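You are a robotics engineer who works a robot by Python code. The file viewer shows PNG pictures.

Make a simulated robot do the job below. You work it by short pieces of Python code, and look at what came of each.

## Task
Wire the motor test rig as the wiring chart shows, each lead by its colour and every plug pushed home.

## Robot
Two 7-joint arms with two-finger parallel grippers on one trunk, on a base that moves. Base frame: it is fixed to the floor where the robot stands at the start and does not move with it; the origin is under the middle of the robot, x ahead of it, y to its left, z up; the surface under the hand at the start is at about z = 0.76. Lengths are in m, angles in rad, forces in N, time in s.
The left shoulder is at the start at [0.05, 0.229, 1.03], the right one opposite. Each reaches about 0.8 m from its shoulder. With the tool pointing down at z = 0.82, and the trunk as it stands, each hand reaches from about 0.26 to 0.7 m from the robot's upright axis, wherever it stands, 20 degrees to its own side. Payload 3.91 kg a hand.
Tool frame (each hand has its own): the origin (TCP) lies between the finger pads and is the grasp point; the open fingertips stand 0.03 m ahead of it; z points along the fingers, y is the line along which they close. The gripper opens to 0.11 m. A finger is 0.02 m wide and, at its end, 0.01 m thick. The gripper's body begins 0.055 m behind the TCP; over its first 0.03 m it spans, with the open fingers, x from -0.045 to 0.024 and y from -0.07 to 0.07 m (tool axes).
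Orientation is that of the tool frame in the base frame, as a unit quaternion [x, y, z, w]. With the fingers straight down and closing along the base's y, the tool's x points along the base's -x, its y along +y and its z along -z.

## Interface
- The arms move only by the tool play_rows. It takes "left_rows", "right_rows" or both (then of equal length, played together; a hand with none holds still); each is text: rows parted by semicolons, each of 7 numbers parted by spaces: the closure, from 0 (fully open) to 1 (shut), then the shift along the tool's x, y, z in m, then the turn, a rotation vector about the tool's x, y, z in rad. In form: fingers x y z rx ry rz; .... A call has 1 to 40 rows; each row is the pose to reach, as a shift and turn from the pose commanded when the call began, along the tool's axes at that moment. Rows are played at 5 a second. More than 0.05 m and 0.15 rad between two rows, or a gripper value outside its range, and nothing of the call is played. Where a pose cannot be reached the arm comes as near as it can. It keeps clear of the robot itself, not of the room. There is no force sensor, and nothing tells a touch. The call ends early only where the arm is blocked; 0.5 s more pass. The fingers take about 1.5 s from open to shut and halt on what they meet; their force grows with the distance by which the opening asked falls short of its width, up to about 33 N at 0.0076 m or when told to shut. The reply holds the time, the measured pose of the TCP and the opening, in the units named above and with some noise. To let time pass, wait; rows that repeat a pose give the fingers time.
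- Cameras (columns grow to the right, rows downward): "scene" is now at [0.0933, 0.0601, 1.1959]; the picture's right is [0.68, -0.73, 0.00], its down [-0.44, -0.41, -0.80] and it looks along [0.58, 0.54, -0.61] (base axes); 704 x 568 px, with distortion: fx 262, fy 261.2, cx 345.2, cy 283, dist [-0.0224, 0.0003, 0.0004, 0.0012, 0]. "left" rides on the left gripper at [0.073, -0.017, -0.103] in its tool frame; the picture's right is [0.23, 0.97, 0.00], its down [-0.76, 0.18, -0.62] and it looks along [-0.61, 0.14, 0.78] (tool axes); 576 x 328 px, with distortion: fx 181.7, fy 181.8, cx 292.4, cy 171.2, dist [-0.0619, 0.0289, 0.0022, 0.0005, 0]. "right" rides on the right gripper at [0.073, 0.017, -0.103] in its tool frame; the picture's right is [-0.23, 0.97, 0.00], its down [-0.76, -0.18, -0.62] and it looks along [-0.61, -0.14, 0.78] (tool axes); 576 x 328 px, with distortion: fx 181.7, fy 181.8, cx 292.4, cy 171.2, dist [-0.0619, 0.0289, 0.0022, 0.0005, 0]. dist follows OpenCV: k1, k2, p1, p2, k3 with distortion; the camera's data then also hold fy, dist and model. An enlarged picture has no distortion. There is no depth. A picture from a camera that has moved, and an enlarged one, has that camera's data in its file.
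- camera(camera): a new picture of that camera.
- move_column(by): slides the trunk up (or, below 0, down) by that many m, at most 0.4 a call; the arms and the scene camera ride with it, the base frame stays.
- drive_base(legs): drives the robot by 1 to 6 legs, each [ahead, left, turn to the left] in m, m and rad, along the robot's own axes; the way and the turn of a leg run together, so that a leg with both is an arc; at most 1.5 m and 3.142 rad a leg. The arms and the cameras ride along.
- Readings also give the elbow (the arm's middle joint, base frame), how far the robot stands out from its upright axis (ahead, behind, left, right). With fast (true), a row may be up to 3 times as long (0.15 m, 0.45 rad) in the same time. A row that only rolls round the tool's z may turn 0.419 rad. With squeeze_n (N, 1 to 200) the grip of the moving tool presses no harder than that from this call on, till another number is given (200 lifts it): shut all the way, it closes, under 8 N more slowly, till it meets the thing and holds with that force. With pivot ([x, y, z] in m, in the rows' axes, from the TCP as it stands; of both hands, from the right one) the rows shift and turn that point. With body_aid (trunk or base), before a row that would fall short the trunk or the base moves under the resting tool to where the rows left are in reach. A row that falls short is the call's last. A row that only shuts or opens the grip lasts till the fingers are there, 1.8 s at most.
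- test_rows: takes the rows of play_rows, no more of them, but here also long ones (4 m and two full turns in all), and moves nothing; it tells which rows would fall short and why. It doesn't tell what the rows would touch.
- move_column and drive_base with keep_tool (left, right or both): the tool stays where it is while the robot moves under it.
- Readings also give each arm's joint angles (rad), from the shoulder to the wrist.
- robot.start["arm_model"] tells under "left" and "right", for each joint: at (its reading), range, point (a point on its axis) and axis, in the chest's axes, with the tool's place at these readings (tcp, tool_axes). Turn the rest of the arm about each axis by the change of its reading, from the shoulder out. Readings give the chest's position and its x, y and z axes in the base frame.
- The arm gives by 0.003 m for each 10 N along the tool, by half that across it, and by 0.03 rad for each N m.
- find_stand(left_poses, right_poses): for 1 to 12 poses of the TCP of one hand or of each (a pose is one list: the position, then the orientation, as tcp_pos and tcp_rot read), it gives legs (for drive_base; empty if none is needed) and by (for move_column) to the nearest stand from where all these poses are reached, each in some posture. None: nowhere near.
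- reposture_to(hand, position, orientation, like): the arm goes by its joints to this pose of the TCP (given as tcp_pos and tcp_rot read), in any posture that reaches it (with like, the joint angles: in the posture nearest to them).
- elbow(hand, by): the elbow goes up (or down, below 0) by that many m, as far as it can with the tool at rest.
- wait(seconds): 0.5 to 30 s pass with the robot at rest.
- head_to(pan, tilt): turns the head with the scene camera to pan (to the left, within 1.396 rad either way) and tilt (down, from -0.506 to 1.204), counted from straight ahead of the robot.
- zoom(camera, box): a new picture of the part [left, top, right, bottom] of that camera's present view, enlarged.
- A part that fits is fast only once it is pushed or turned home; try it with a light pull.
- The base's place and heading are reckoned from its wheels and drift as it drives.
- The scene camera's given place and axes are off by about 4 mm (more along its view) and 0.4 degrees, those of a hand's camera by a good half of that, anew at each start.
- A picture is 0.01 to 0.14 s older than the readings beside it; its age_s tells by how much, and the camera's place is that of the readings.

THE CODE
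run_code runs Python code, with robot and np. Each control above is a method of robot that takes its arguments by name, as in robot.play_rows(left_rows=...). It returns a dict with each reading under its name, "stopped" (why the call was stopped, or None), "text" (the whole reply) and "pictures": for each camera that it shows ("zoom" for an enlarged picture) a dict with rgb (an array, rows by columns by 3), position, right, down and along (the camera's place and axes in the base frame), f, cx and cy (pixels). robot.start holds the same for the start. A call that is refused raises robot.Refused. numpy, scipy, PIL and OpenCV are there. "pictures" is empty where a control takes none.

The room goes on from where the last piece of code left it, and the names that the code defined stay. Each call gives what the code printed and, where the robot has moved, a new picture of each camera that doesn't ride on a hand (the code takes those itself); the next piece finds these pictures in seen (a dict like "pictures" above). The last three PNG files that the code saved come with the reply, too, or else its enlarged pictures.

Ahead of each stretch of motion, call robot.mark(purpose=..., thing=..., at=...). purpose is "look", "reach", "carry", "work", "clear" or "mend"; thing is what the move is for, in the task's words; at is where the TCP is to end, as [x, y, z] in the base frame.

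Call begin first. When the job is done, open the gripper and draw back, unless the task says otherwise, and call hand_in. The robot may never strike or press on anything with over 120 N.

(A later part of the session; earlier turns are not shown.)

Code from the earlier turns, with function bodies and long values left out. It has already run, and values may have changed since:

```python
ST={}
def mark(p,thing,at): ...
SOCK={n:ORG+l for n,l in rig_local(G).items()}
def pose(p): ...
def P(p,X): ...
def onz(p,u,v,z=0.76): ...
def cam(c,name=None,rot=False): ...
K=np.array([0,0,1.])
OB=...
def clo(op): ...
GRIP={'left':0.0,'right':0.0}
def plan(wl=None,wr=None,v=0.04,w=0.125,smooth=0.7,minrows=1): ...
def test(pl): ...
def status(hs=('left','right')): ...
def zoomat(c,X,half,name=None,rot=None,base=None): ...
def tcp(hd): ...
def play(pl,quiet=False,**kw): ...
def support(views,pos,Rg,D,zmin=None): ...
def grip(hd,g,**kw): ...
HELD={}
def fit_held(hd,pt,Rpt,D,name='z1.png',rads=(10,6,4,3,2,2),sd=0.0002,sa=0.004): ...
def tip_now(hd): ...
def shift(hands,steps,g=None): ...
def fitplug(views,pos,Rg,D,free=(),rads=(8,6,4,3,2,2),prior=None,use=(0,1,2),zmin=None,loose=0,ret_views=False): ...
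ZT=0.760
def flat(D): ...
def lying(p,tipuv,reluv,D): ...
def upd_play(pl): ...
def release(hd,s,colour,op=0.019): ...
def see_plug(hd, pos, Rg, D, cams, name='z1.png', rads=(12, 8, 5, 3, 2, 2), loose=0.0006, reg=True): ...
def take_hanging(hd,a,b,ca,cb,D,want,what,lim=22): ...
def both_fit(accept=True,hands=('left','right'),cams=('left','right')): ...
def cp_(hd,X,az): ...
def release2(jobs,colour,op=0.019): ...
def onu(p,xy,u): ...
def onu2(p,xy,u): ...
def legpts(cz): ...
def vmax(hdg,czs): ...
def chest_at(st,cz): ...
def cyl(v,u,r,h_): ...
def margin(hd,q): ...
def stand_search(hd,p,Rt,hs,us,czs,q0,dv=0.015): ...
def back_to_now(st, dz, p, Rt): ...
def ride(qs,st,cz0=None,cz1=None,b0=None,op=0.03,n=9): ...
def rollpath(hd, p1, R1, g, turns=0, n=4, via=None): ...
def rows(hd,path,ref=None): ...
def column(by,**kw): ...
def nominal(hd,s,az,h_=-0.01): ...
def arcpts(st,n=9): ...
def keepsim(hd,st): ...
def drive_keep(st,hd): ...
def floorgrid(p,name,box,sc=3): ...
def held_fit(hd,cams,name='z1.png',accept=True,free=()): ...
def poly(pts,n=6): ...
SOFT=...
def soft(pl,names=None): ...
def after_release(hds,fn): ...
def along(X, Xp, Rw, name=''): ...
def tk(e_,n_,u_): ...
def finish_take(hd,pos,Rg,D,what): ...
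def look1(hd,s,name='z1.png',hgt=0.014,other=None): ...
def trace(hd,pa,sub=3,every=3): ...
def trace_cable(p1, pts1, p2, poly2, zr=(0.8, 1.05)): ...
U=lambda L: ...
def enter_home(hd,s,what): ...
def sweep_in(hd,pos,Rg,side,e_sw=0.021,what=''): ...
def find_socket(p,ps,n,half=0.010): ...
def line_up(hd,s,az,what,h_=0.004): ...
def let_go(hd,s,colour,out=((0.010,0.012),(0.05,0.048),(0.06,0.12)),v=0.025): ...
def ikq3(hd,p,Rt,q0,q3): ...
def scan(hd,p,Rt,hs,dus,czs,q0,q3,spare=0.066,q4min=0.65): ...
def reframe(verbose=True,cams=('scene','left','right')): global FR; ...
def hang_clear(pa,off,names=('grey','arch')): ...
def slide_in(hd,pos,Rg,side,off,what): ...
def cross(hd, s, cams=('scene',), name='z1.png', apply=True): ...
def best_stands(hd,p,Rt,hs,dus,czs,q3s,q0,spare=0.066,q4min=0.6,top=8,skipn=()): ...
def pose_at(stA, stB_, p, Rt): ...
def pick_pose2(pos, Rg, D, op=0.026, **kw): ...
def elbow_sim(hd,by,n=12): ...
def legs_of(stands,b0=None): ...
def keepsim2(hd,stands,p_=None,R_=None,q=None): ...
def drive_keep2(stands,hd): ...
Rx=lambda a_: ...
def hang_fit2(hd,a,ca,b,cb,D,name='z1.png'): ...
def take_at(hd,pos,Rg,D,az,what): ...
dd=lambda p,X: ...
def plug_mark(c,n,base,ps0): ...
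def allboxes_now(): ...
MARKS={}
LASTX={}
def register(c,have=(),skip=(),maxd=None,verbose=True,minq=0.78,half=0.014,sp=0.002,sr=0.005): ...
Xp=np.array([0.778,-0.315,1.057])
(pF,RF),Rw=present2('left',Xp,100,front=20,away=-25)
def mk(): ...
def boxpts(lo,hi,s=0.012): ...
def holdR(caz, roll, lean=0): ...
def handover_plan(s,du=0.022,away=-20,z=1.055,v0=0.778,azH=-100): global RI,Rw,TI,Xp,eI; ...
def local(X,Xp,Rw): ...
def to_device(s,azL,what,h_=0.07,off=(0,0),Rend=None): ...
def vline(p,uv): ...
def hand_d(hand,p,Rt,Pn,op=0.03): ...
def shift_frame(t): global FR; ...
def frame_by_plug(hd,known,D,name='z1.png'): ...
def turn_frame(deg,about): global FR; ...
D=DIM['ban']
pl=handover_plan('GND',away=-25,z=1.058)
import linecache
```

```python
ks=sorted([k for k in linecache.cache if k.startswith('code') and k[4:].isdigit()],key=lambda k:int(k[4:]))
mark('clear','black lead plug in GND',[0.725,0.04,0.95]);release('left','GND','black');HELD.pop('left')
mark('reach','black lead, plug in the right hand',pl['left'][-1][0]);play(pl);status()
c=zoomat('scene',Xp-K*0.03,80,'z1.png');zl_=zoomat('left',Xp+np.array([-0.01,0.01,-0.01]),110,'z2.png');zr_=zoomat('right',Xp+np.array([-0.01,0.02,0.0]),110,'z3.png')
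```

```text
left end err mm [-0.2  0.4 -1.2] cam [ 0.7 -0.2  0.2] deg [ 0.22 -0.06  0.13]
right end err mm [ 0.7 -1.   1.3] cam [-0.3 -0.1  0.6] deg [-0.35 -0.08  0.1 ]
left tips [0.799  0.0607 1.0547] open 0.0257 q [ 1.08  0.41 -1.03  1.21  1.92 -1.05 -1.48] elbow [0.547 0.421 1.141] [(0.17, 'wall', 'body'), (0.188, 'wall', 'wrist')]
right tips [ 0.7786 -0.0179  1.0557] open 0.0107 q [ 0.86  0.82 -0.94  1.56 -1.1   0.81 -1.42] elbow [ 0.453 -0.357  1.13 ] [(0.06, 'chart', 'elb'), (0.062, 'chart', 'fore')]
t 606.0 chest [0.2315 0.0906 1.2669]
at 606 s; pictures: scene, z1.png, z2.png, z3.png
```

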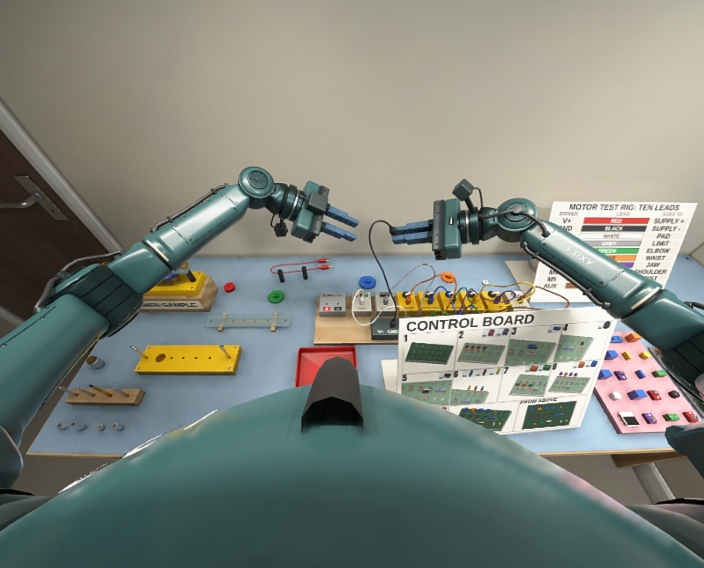

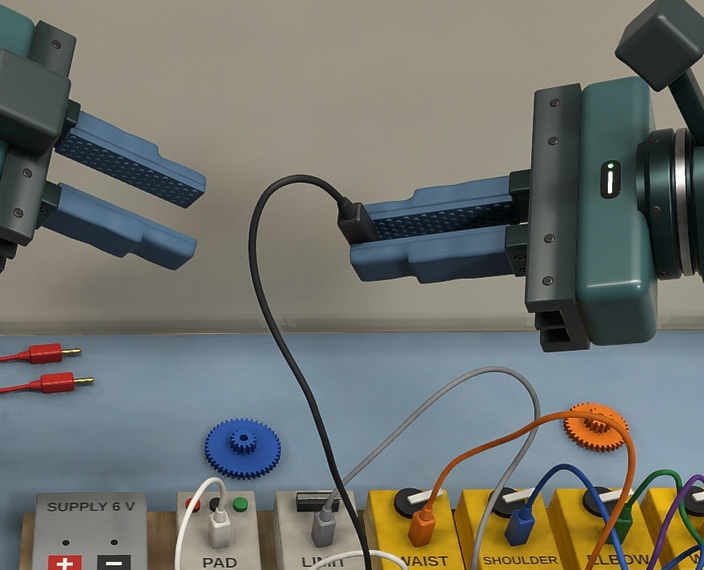

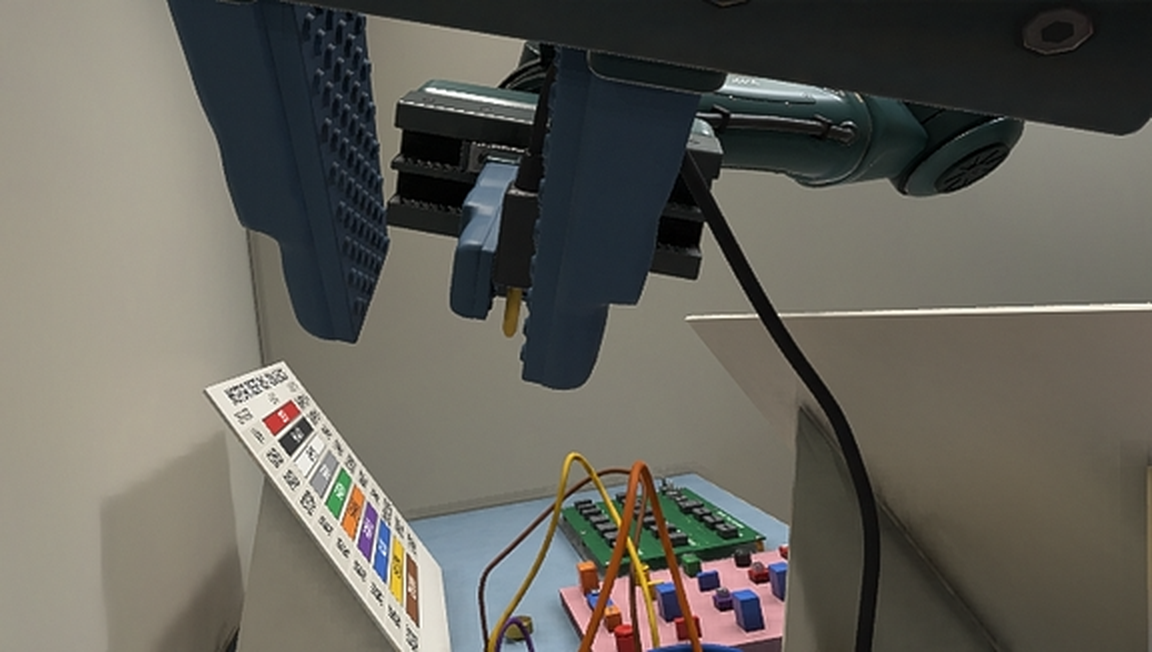

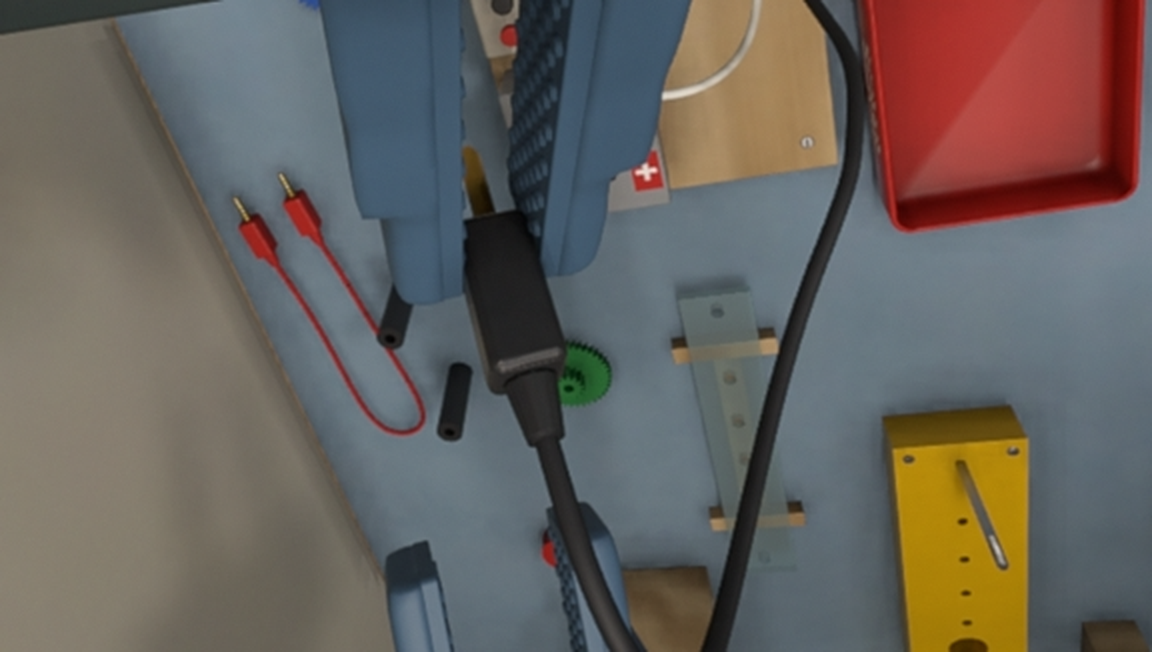

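```python
sc=[(345,200),(330,185),(305,178),(278,185),(258,212),(252,250),(262,300),(290,360),(315,415),(340,485)]
X=trace_cable(zr_,U([(548,450),(575,540),(615,630),(718,640),(745,530),(778,410),(815,280),(848,180),(852,90),(820,10)]),c,sc,zr=(0.93,1.15));print(np.c_[local(X,Xp,Rw),X[:,3].round(1)])
X=trace_cable(zl_,U([(538,130),(547,70),(690,170),(730,260),(790,350),(850,440),(870,540)]),c,sc,zr=(0.93,1.15));print(np.c_[local(X,Xp,Rw),X[:,3].round(1)])
MARKS['left']=[]
pos,Rg=see_plug('left',Xp,Rw,D,['scene'],name='z3.png');print((pos-Xp)*1000)
```

```text
[[ -4.   -0.   37.    0.8]
 [ -2.    0.   48.    0.7]
 [ 21.    6.   57.    0.9]
 [ -8.   12.   64.    0.9]
 [ 31.   33.   47.    1. ]
 [ 31.   48.   30.    1.5]
 [ 26.   64.   10.    2.1]
 [ 21.   78.   -6.    0.9]
 [ 19.   89.  -27.    2.6]
 [ 20.   95.  -51.    2.7]]
[[ -2.   -2.   41.    0.8]
 [  7.   -1.   57.    4.6]
 [ 33.   32.   47.    2. ]
 [ 33.   43.   30.    1.3]
 [ 27.   61.   10.    0.7]
 [ 19.   80.  -13.    1.4]
 [ 21.   90.  -36.    2.3]]
left no sockets
left not registered
seen - expected mm [ 0.1 -3.5  1.4] turn [-1.1  1.  -0.2] support [0.81, 0.64]
[-0.7334 -3.2428  1.2686]
at 606 s; pictures: z3.png
```

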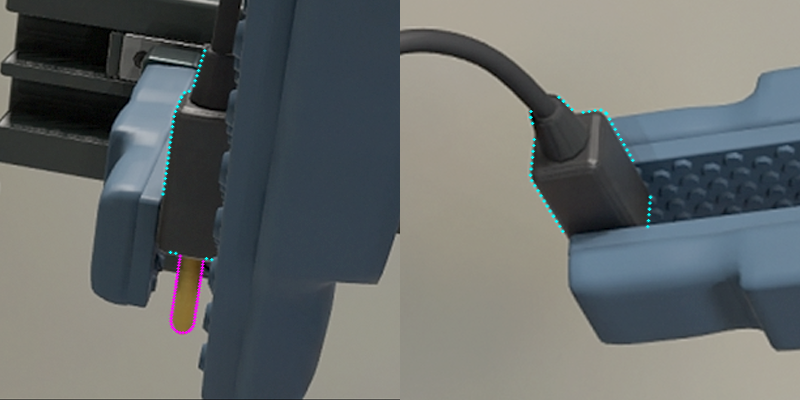

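```python
slide_in('left',pos,Rg,-1,0.016,'black lead, plug in the right hand')
c=zoomat('scene',Xp,60,'z1.png');zl_=zoomat('left',Xp+np.array([-0.005,0.005,0.0]),100,'z2.png')
```

```text
left 7 rows; ikerr 0.0000 q end [ 1.1   0.32 -1.09  1.28  1.85 -0.96 -1.32] elbow [0.557 0.396 1.14 ] [((0.168, 6), ('chart', 'finger')), ((0.169, 2), ('wall', 'body')), ((0.171, 6), ('chart', 'body')), ((0.187, 2), ('wall', 'wrist'))]
hands apart (0.009, 6, 'left', 'finger') grip distance [0.09 0.08 0.07 0.06 0.04 0.04 0.04] max 0.095
test: every row is in reach
left end err mm [ 0.4  0.5 -0.7] cam [ 0.6 -0.1 -1.1] deg [ 0.24 -0.13 -0.07]
at 608 s; pictures: scene, z1.png, z2.png
```

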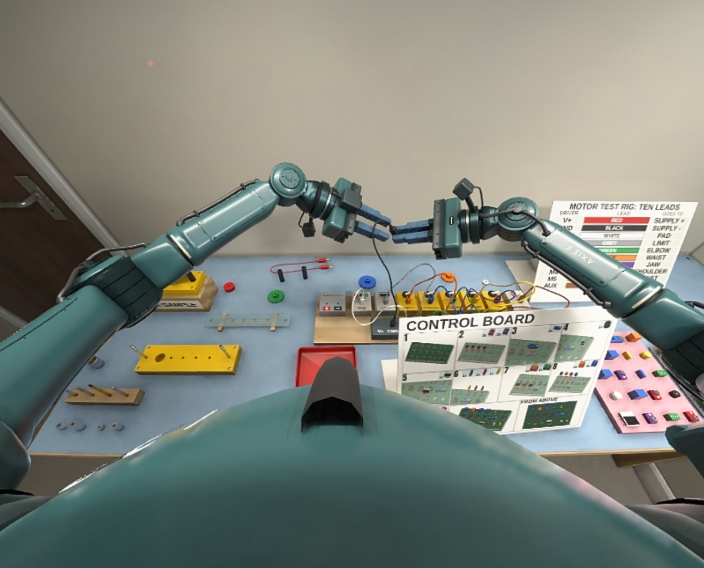

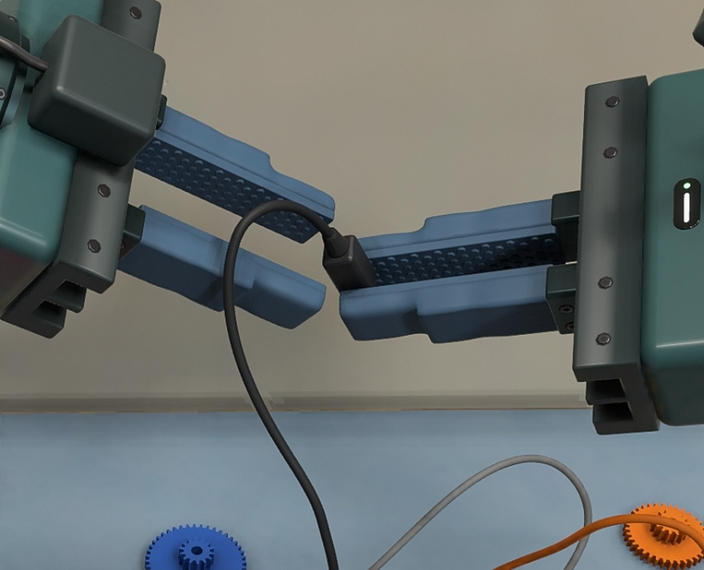

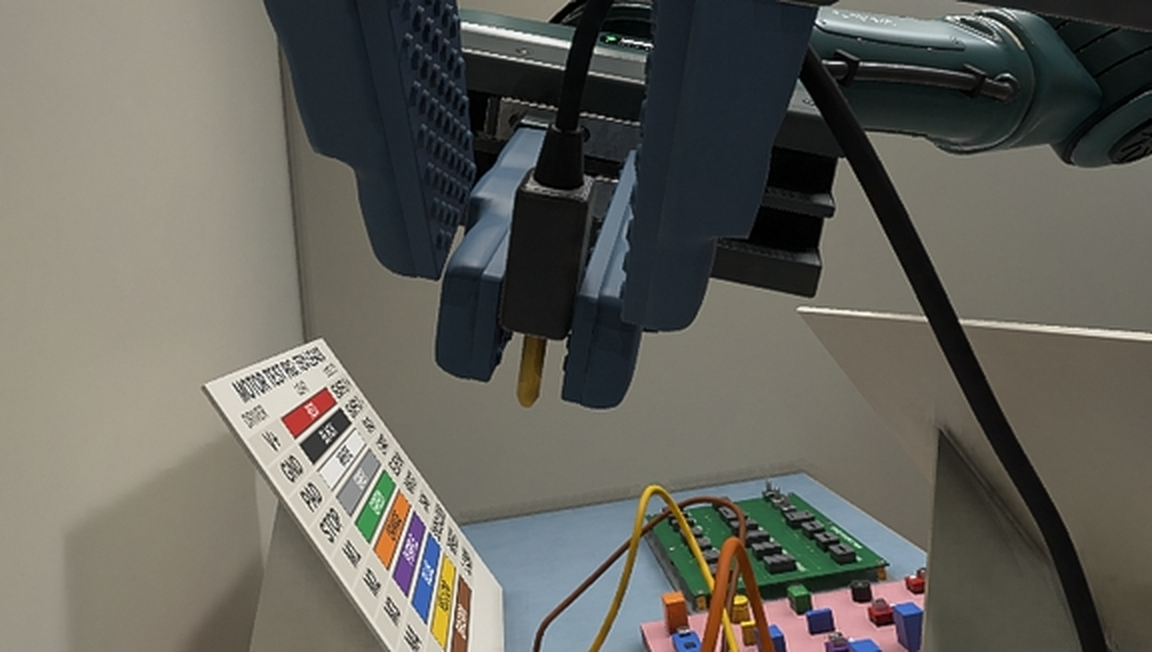

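```python
pos,Rg,pt,Rpt=finish_take('left',pos,Rg,D,'black lead, plug in the right hand')
if 0.0103<ST['left_opening']<0.0118:
    mark('clear','black lead, right hand lets go',tcp('right')[0]);grip('right',clo(0.026));HELD.pop('right')
    fit_held('left',pt,Rpt,D,'z3.png')
```

```text
expected [ 2.2 -0.  52.3] seen [ 2.4  0.7 53. ] support 0.68
left end err mm [ 0.7 -0.3 -0.6] cam [ 0.   0.4 -0.2] deg [-0.03 -0.01 -0.26]
expected [ 9.7  0.  42.1] seen [ 9.1 -0.  42.1] support 0.68
gripped 0.0107 0.0108
left held: front [ 9.23  0.08 42.53] alpha 35.0 side -0.1 support 0.66 open 0.0108
at 610 s; pictures: scene, z1.png, z2.png, z3.png
```

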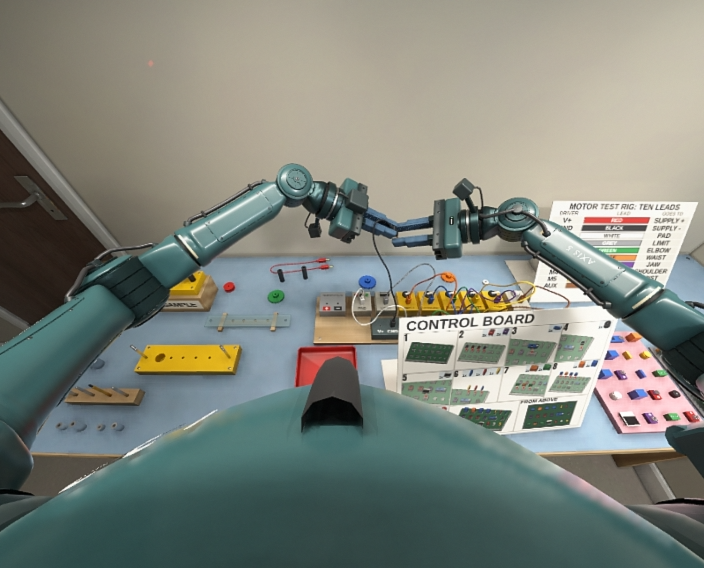

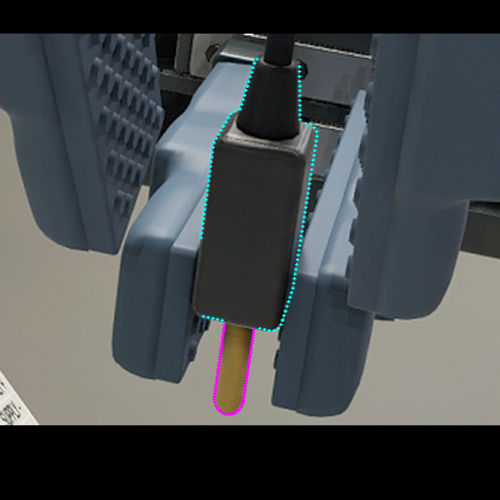

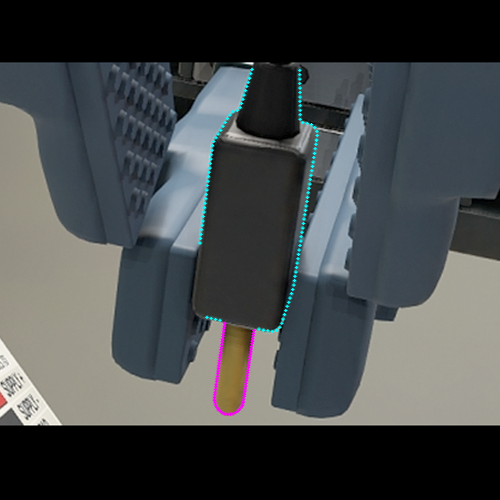

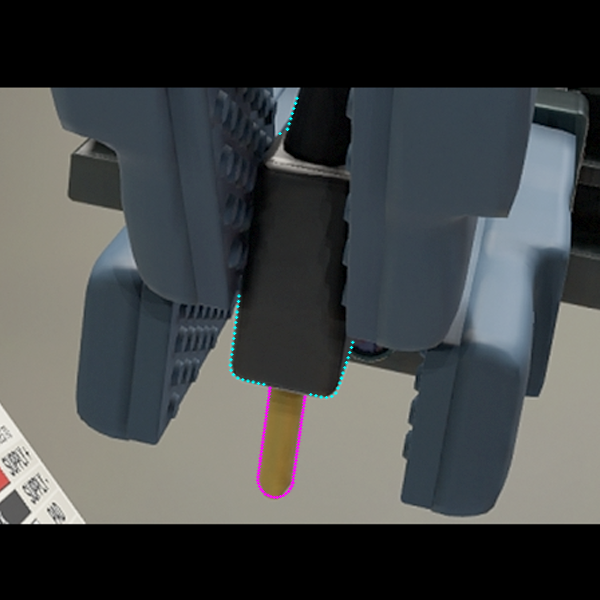

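```python
azL=104;S=SOCK['S-'];pl,pL=to_device('S-',azL,'black lead')
```

```text
left 10 rows; ikerr 0.0000 q end [ 1.09  0.45 -1.37  1.27  1.51 -0.9  -0.64] elbow [0.542 0.432 1.135] [((0.097, 9), ('devices', 'finger')), ((0.099, 9), ('knobs', 'finger')), ((0.138, 9), ('driver', 'finger')), ((0.152, 9), ('tray', 'finger'))]
right 10 rows; ikerr 0.0000 q end [ 1.28  0.83 -1.09  1.43 -1.24  1.32 -0.89] elbow [ 0.489 -0.359  1.211] [((0.065, 0), ('chart', 'elb')), ((0.065, 0), ('chart', 'fore')), ((0.093, 0), ('chart', 'body')), ((0.11, 0), ('chart', 'wrist'))]
hands apart (0.004, 0, 'left', 'finger') grip distance [0.03 0.05 0.08 0.12 0.15 0.19 0.22 0.25 0.28 0.29] max 0.291
test: every row is in reach
left arch (0.147, 0, 'finger') end (0.2, 9, 'finger')
right arch (0.059, 0, 'body') end (0.127, 9, 'finger')
left 11 rows; ikerr 0.0000 q end [ 0.96  0.34 -1.37  1.04  1.55 -0.8  -0.85] elbow [0.532 0.402 1.098] [((0.013, 10), ('devices', 'finger')), ((0.04, 10), ('knobs', 'finger')), ((0.075, 10), ('devices', 'body')), ((0.089, 10), ('driver', 'finger'))]
at 610 s; pictures: scene
```

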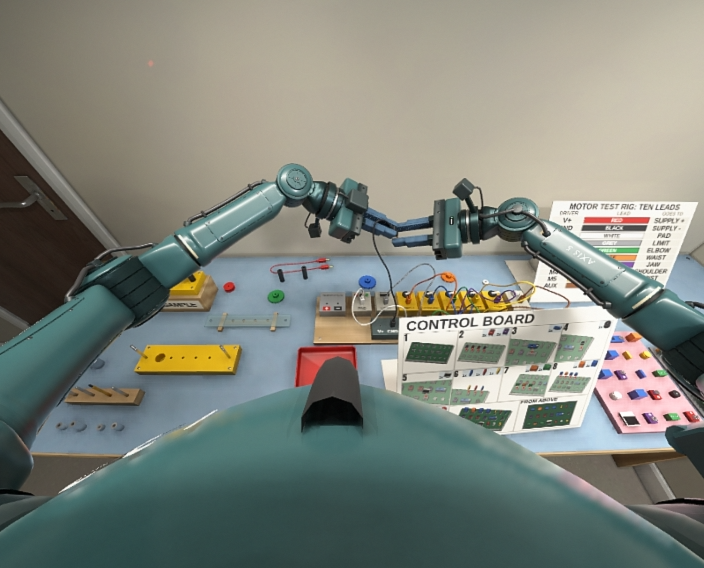

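```python
mark('carry','black lead to SUPPLY -',pL);play(pl);status()
MARKS['left']=[]
oL=held_fit('left',['scene','right'],accept=False)
l=cam('left','z2.png',True);c=zoomat('scene',[0.76,0.04,0.88],70,'z3.png')
```

```text
left end err mm [ 0.1  0.8 -0. ] cam [ 0.5 -0.7  0.1] deg [ 0.04  0.12 -0.06]
right end err mm [ 1.6 -0.2  0.6] cam [ 0.1 -0.7 -0.5] deg [-0.28 -0.08 -0.04]
left tips [0.787  0.1046 0.9026] open 0.0108 q [ 1.09  0.45 -1.38  1.27  1.52 -0.9  -0.65] elbow [0.544 0.433 1.134] [(0.096, 'devices', 'finger'), (0.099, 'knobs', 'finger')]
right tips [ 0.78   -0.0879  1.11  ] open 0.0259 q [ 1.28  0.83 -1.09  1.43 -1.24  1.33 -0.89] elbow [ 0.492 -0.36   1.212] [(0.145, 'chart', 'elb'), (0.161, 'chart', 'fore')]
t 612.7 chest [0.2302 0.0909 1.2666]
left reg shift mm [-1.3 -0.7 -1.1] deg [-0.01  0.1   0.14] S+(0.94,0.1px) S-(0.93,0.1px)
scene reg shift mm [ 0.  -0.1  0.1] deg [-0.1   0.03  0.12] V+(0.94,0.1px) S+(0.94,0.0px) S-(0.94,0.1px)
right reg shift mm [ 0.2 -1.2 -0.2] deg [-0.18 -0.03 -0.01] S+(0.93,0.1px) S-(0.91,0.1px)
left in tool [ 9.61 -0.01 41.68] was [ 9.23  0.08 42.53] alpha 34.7 axis [ 0.001 -0.001 -1.   ] support [0.73, 0.62]
at 613 s; pictures: scene, z1.png, z2.png, z3.png
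```

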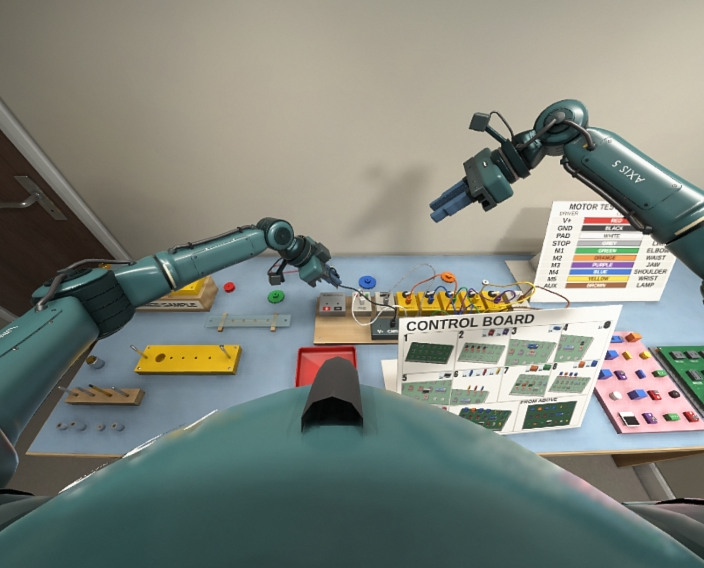

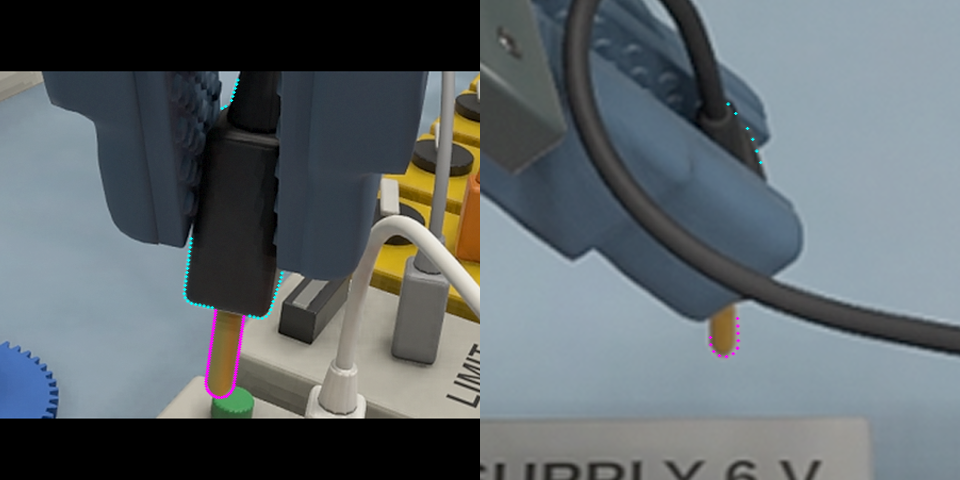

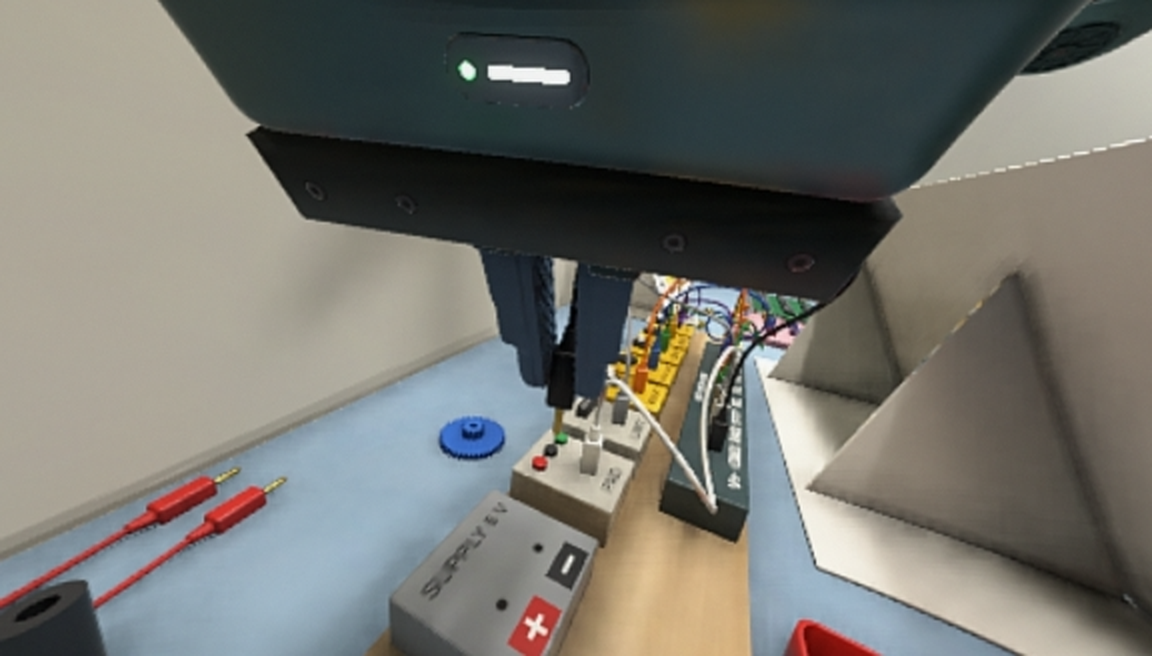

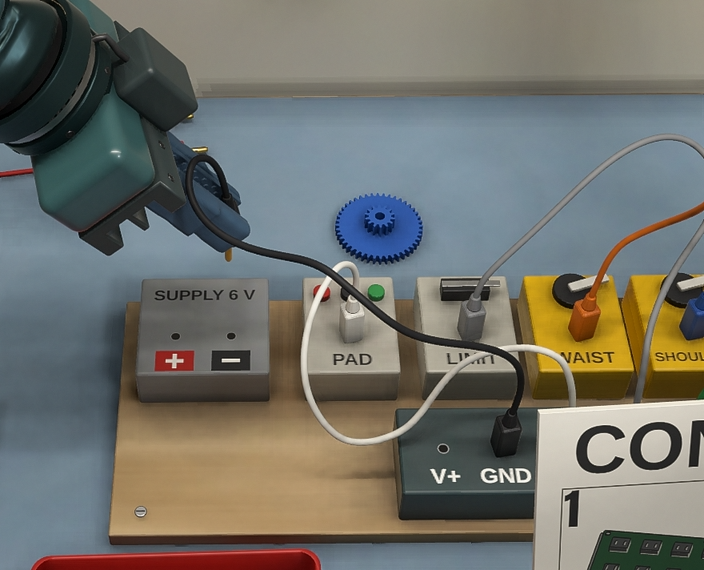

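```python
HELD['left'].update(pos=oL[1],R=oL[2]);OTHER='scene'
register('left')
wl=[cp_('left',S+[0.0,0,0.03],azL),cp_('left',S+[0,0,0.009],azL)]
pl=plan(wl=wl,v=0.016,smooth=0.3);test(pl)
mark('carry','black lead to SUPPLY -',wl[-1][0]);play(pl)
MARKS['left']=['PAD'];LASTX.pop('left',None);register('left')
e=look1('left','S-',hgt=0.02)
l=cam('left','z2.png',True);c=zoomat('scene',[0.76,0.05,0.84],60,'z3.png')
```

```text
left reg shift mm [-1.3 -0.7 -1.1] deg [-0.01  0.1   0.14] S+(0.94,0.1px) S-(0.93,0.1px)
test: every row is in reach
left end err mm [ 0.3  0.1 -0. ] cam [-0.4  1.1 -0.3] deg [-0.    0.03  0.06]
left reg shift mm [-0.8 -2.  -1.2] deg [-0.25  0.05  0.19] S+(0.92,0.2px) S-(0.88,0.5px) PAD(0.93,2.0px)
left S- tip-socket mm [-0.19  0.61 10.11] axis [ 0.003 -0.007 -1.   ] by ['S+', 'PAD']
at 614 s; pictures: scene, z1.png, z2.png, z3.png
```

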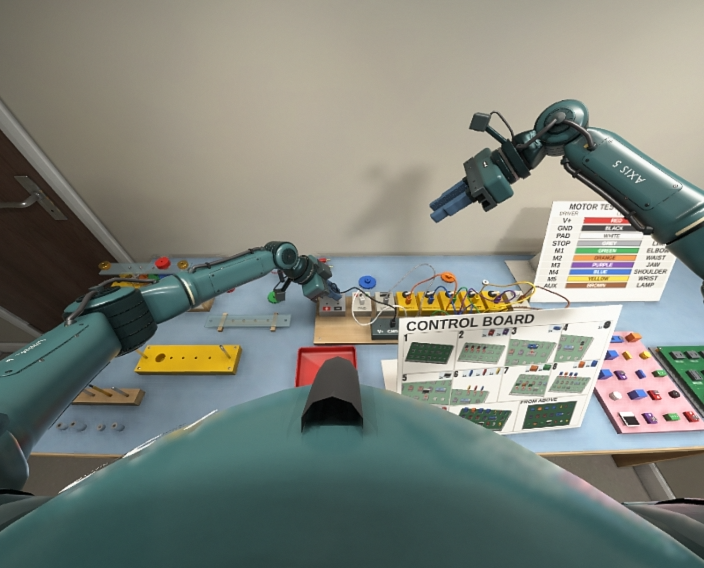

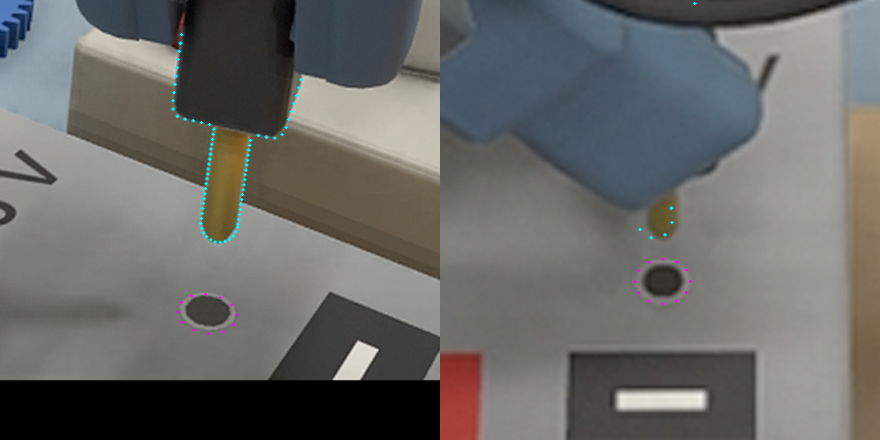

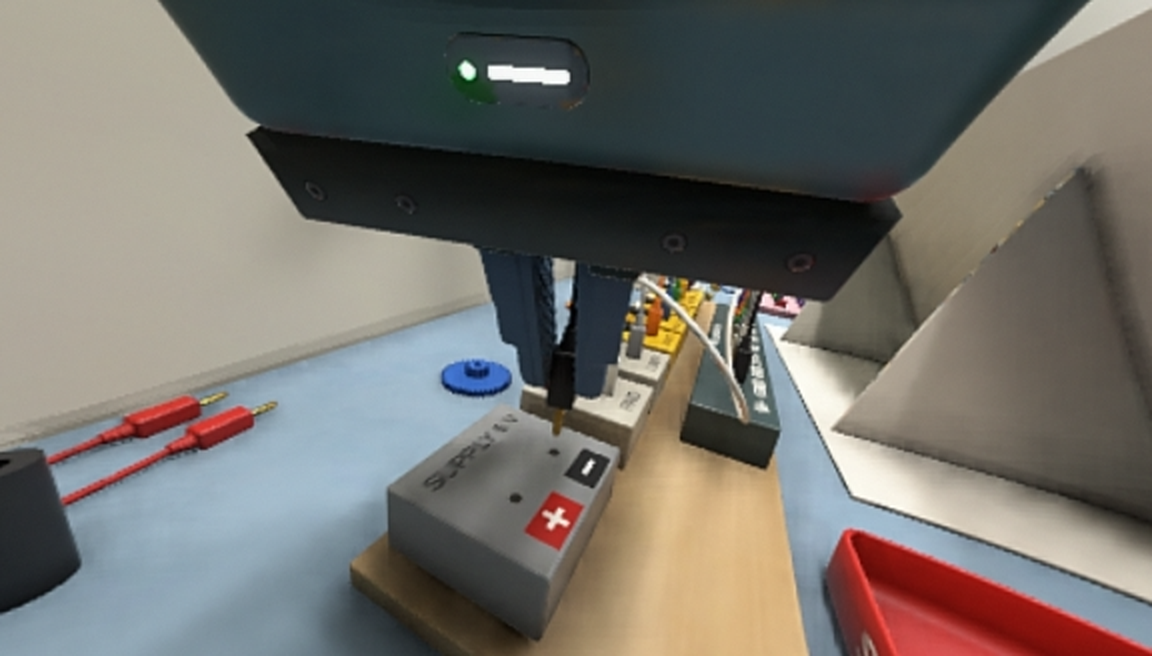

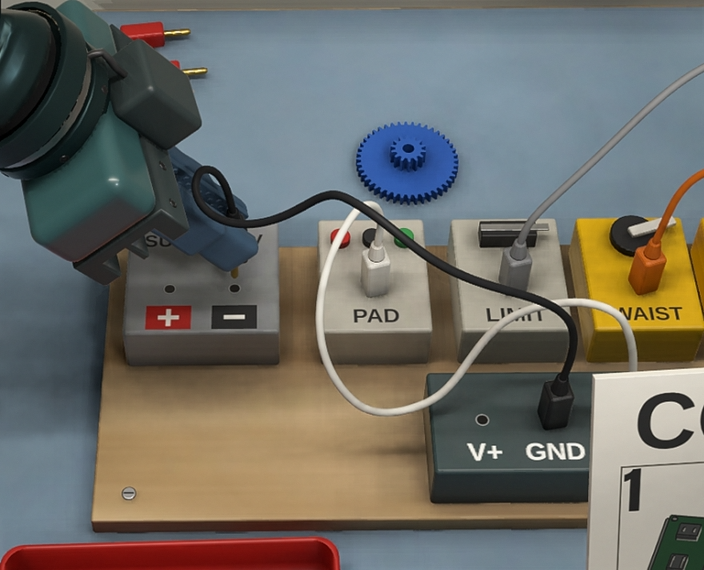

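```python
for m in ([],['GND'],['LIMIT'],['GND','LIMIT']):
    MARKS['left']=m;LASTX.pop('left',None);register('left');t_,ax=tip_now('left');print(m,((t_-S)*1000).round(2))
```

```text
left reg shift mm [-0.7 -2.3 -0.8] deg [-0.03  0.04  0.11] S+(0.92,0.1px) S-(0.88,0.1px)
[] [ 0.08 -0.2   9.14]
left reg shift mm [-0.9 -2.4 -0.7] deg [ 0.01 -0.    0.16] S+(0.92,0.0px) S-(0.88,0.0px) GND(0.71,0.1px)
['GND'] [ 0.1  -0.21  9.12]
left reg shift mm [-0.9 -2.4 -0.5] deg [0.04 0.04 0.19] S+(0.92,0.0px) S-(0.88,0.0px) LIMIT(0.80,0.2px)
['LIMIT'] [ 0.07 -0.12  9.2 ]
left reg shift mm [-0.9 -2.4 -0.6] deg [0.03 0.   0.19] S+(0.92,0.0px) S-(0.88,0.0px) GND(0.71,0.1px) LIMIT(0.80,0.2px)
['GND', 'LIMIT'] [ 0.07 -0.14  9.18]
at 614 s; pictures: 3263_zoom.png, 3264_zoom.png, 3265_zoom.png
```

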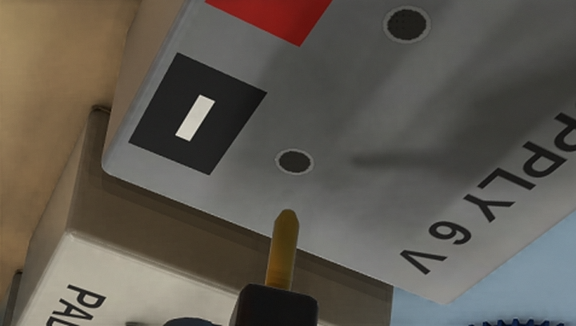

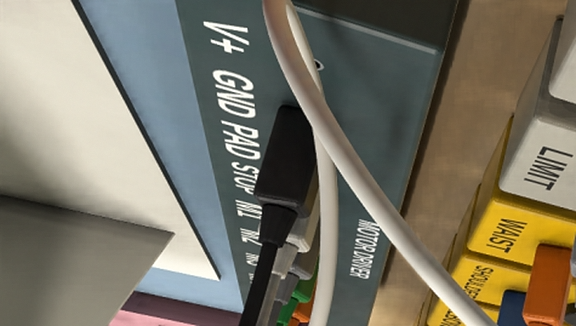

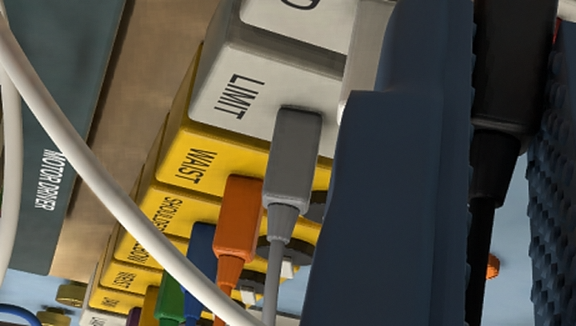

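```python
MARKS['left']=['GND','LIMIT']
e=line_up('left','S-',azL,'black lead')
if np.linalg.norm(e[:2])<0.0016 and 0.002<e[2]<0.006: print(enter_home('left','S-','black lead'))
status(['left'])
```

```text
left S- tip-socket mm [-0.03 -0.09  4.5 ] axis [-0.003 -0.002 -1.   ] by ['S+', 'GND', 'LIMIT']
with the socket itself [ 0.08 -0.31  4.28]
left S- tip-socket mm [-0.1   0.1  -4.95] axis [-0.004 -0.006 -1.   ] by ['S+', 'GND', 'LIMIT']
left give mm [-0.5 -0.1  6.2]
left S- tip-socket mm [ -0.01  -0.16 -16.54] axis [-0.    -0.011 -1.   ] by ['S+', 'GND', 'LIMIT']
left give mm [-0.5 -0.5 -2.2]
left S- tip-socket mm [ -0.11  -0.1  -16.5 ] axis [-0.003 -0.003 -1.   ] by ['S+', 'GND', 'LIMIT']
pressed depth 16.54, after the pull 16.50, pin 16.7
-0.0001997342616134115
left tips [0.7881 0.1053 0.8177] open 0.0108 q [ 0.97  0.34 -1.39  1.02  1.57 -0.8  -0.87] elbow [0.534 0.399 1.099] [(0.011, 'devices', 'finger'), (0.039, 'knobs', 'finger')]
t 618.9 chest [0.2309 0.09   1.2656]
at 619 s; pictures: scene, z1.png, z2.png, z3.png
```

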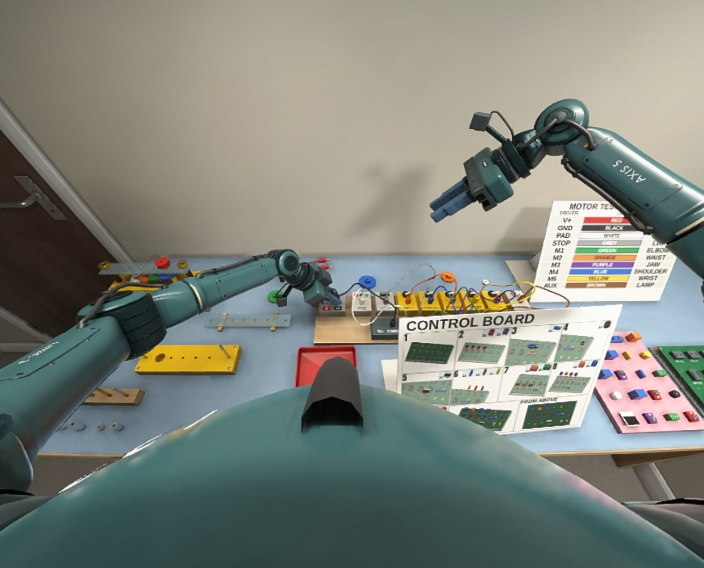

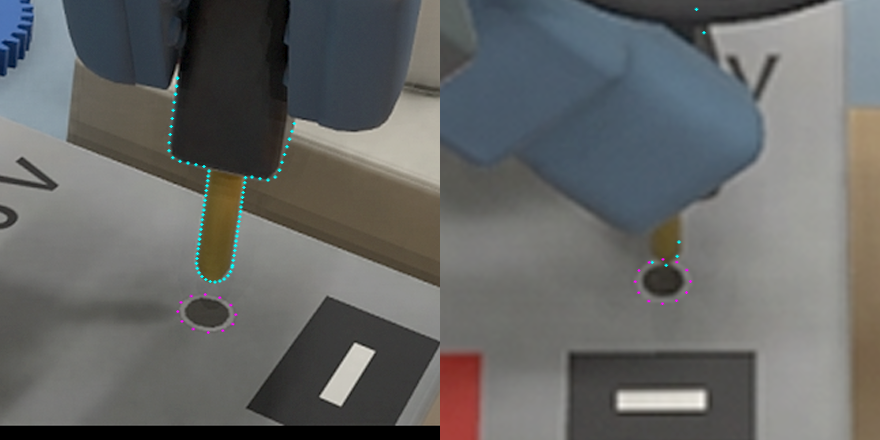

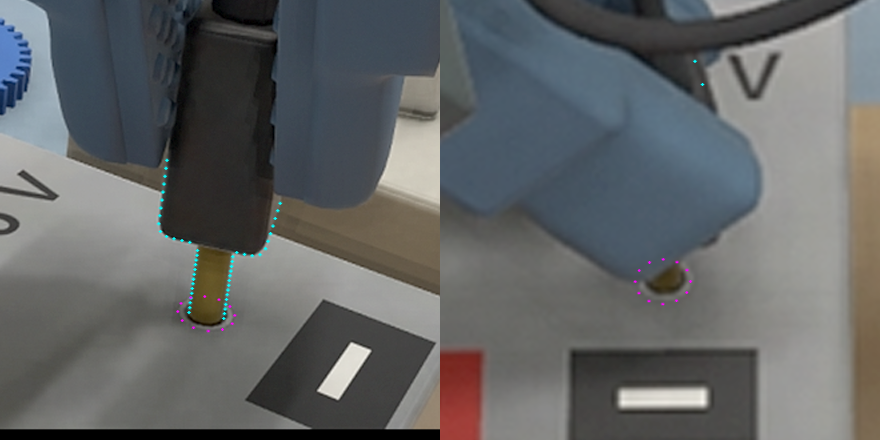

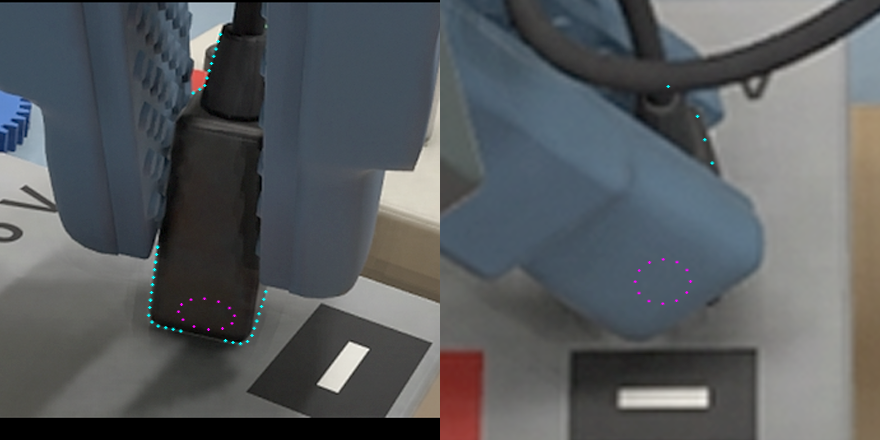

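```python
lR2=zoomat('left',[0.975,0.16,0.766],70,'z1.png');register('left',have=[lR2])
cR2=zoomat('scene',[0.97,0.2,0.766],50,'z2.png');register('scene',have=[cR2])
rR2=zoomat('right',[0.97,0.2,0.766],60,'z3.png');register('right',have=[rR2])
```

```text
left reg shift mm [-0.3 -0.8 -0.5] deg [-0.06 -0.03  0.12] S+(0.79,0.0px) GND(0.63,0.1px) LIMIT(0.79,0.1px)
scene reg shift mm [-0. -0. -0.] deg [-0.01  0.01 -0.01] V+(0.94,0.0px)
right no sockets
at 619 s; pictures: z1.png, z2.png, z3.png
```

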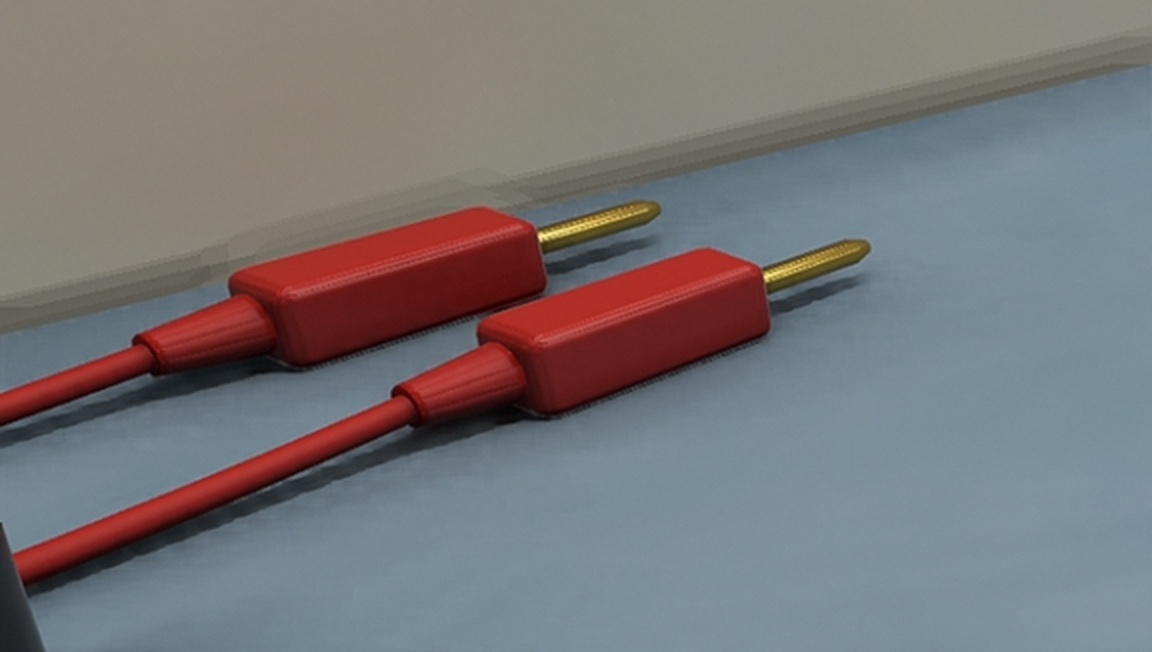

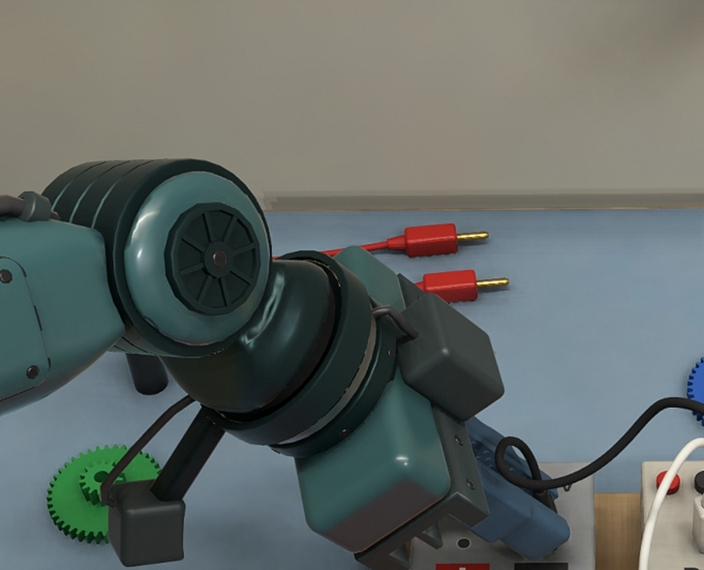

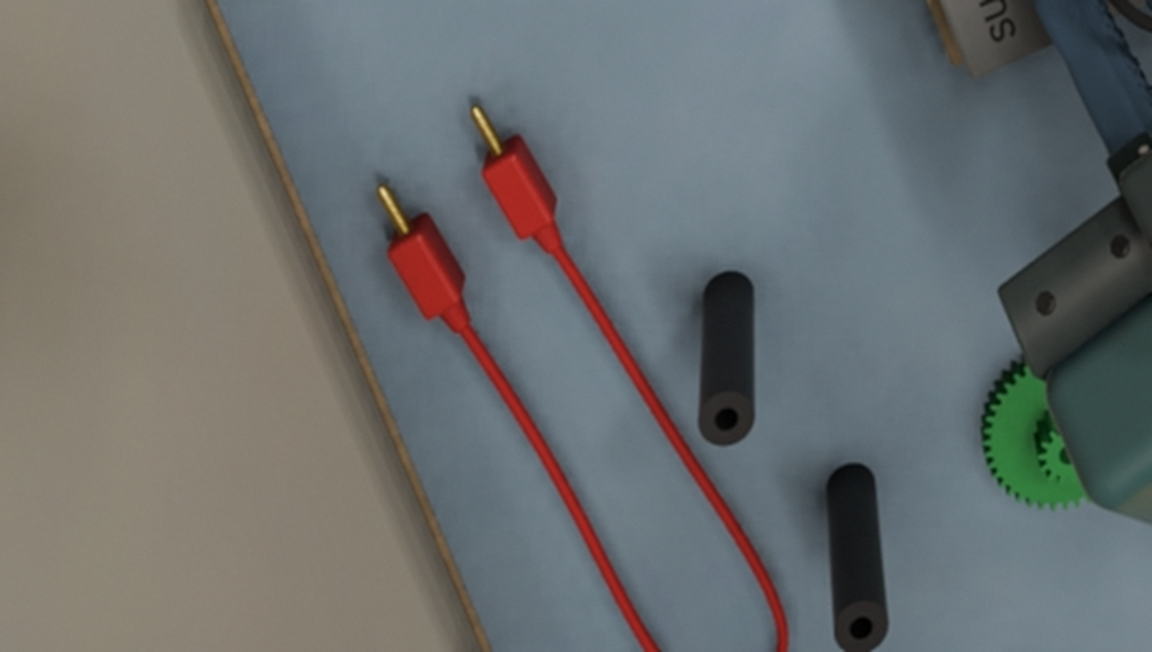

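```python
RD=[]
for tp_,rl_ in (((871,246),(403,407)),((661,208),(145,353))):
    p0,R0,L_=lying(lR2,U([tp_])[0],U([rl_])[0],D)
    o=fitplug([(lR2,pose(lR2),[])],p0,R0,D,rads=(12,8,5,3,2,2),prior=flat(D))
    print(p0.round(4),o[0].round(4),o[1][:,2].round(3),L_,support(o[3],*o[:3]));RD.append((o[0],o[1]))
    print(' scene px',P(cR2,o[0]+o[1][:,2]*D['Lp']))
print('scene tips',onz(cR2,509,282,z=ZT+D['wx']),onz(cR2,488,235,z=ZT+D['wx']),[ (r[0]+r[1][:,2]*D['Lp']).round(4) for r in RD])
for n in OB: 
    if 'spac' in n: print(n,np.min(OB[n],0) if not isinstance(OB[n],tuple) else OB[n],np.max(OB[n],0) if not isinstance(OB[n],tuple) else '')
print([onz(rR2,*U([q_])[0],z=z_).round(3) for q_,z_ in (((730,292),0.76),((853,485),0.76),((726,418),0.806),((861,627),0.806))])
print([onz(rR2,*U([q_])[0],z=0.7613).round(3) for q_ in ((555,250),(620,350),(700,470),(760,570),(784,640),(465,330),(560,480),(650,645))])
print(list(OB.keys()),list(SOFT.keys()))
hits=[k for k in ks if 'kwK' in ''.join(linecache.cache[k][2]) or 'BK[' in ''.join(linecache.cache[k][2])];print(hits)
```

```text
[0.9678 0.1414 0.7659] [0.9673 0.1417 0.7658] [ 0.133 -0.991 -0.005] 0.05088388087130976 0.6479748611444835
 scene px [504.5078 283.8351]
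[1.0005 0.1521 0.7659] [0.9996 0.1526 0.7658] [ 0.134 -0.991 -0.005] 0.05036012478070442 0.6637797468682166
 scene px [484.1661 237.8629]
scene tips [0.9706 0.123  0.7659] [1.0037 0.1342 0.7659] [array([0.9695, 0.1252, 0.7657]), array([1.0019, 0.136 , 0.7657])]
spacer1 [0.898 0.283 0.76 ] [0.912 0.297 0.806]
spacer2 [0.903 0.208 0.76 ] [0.917 0.222 0.806]
[array([0.925, 0.214, 0.76 ]), array([0.913, 0.29 , 0.76 ]), array([0.927, 0.217, 0.806]), array([0.914, 0.293, 0.806])]
[array([0.968, 0.178, 0.761]), array([0.962, 0.216, 0.761]), array([0.953, 0.263, 0.761]), array([0.948, 0.302, 0.761]), array([0.949, 0.327, 0.761]), array([1.001, 0.189, 0.761]), array([0.992, 0.246, 0.761]), array([0.986, 0.308, 0.761])]
['chart', 'ybase', 'post1', 'post2', 'tray', 'devices', 'knobs', 'driver', 'sample', 'rods', 'wchart', 'motor', 'spacer1', 'spacer2', 'wall', 'side'] ['arch', 'grey']
['code301', 'code304', 'code308', 'code309', 'code310', 'code311', 'code312']
at 619 s; pictures: none, as the robot has not moved
```

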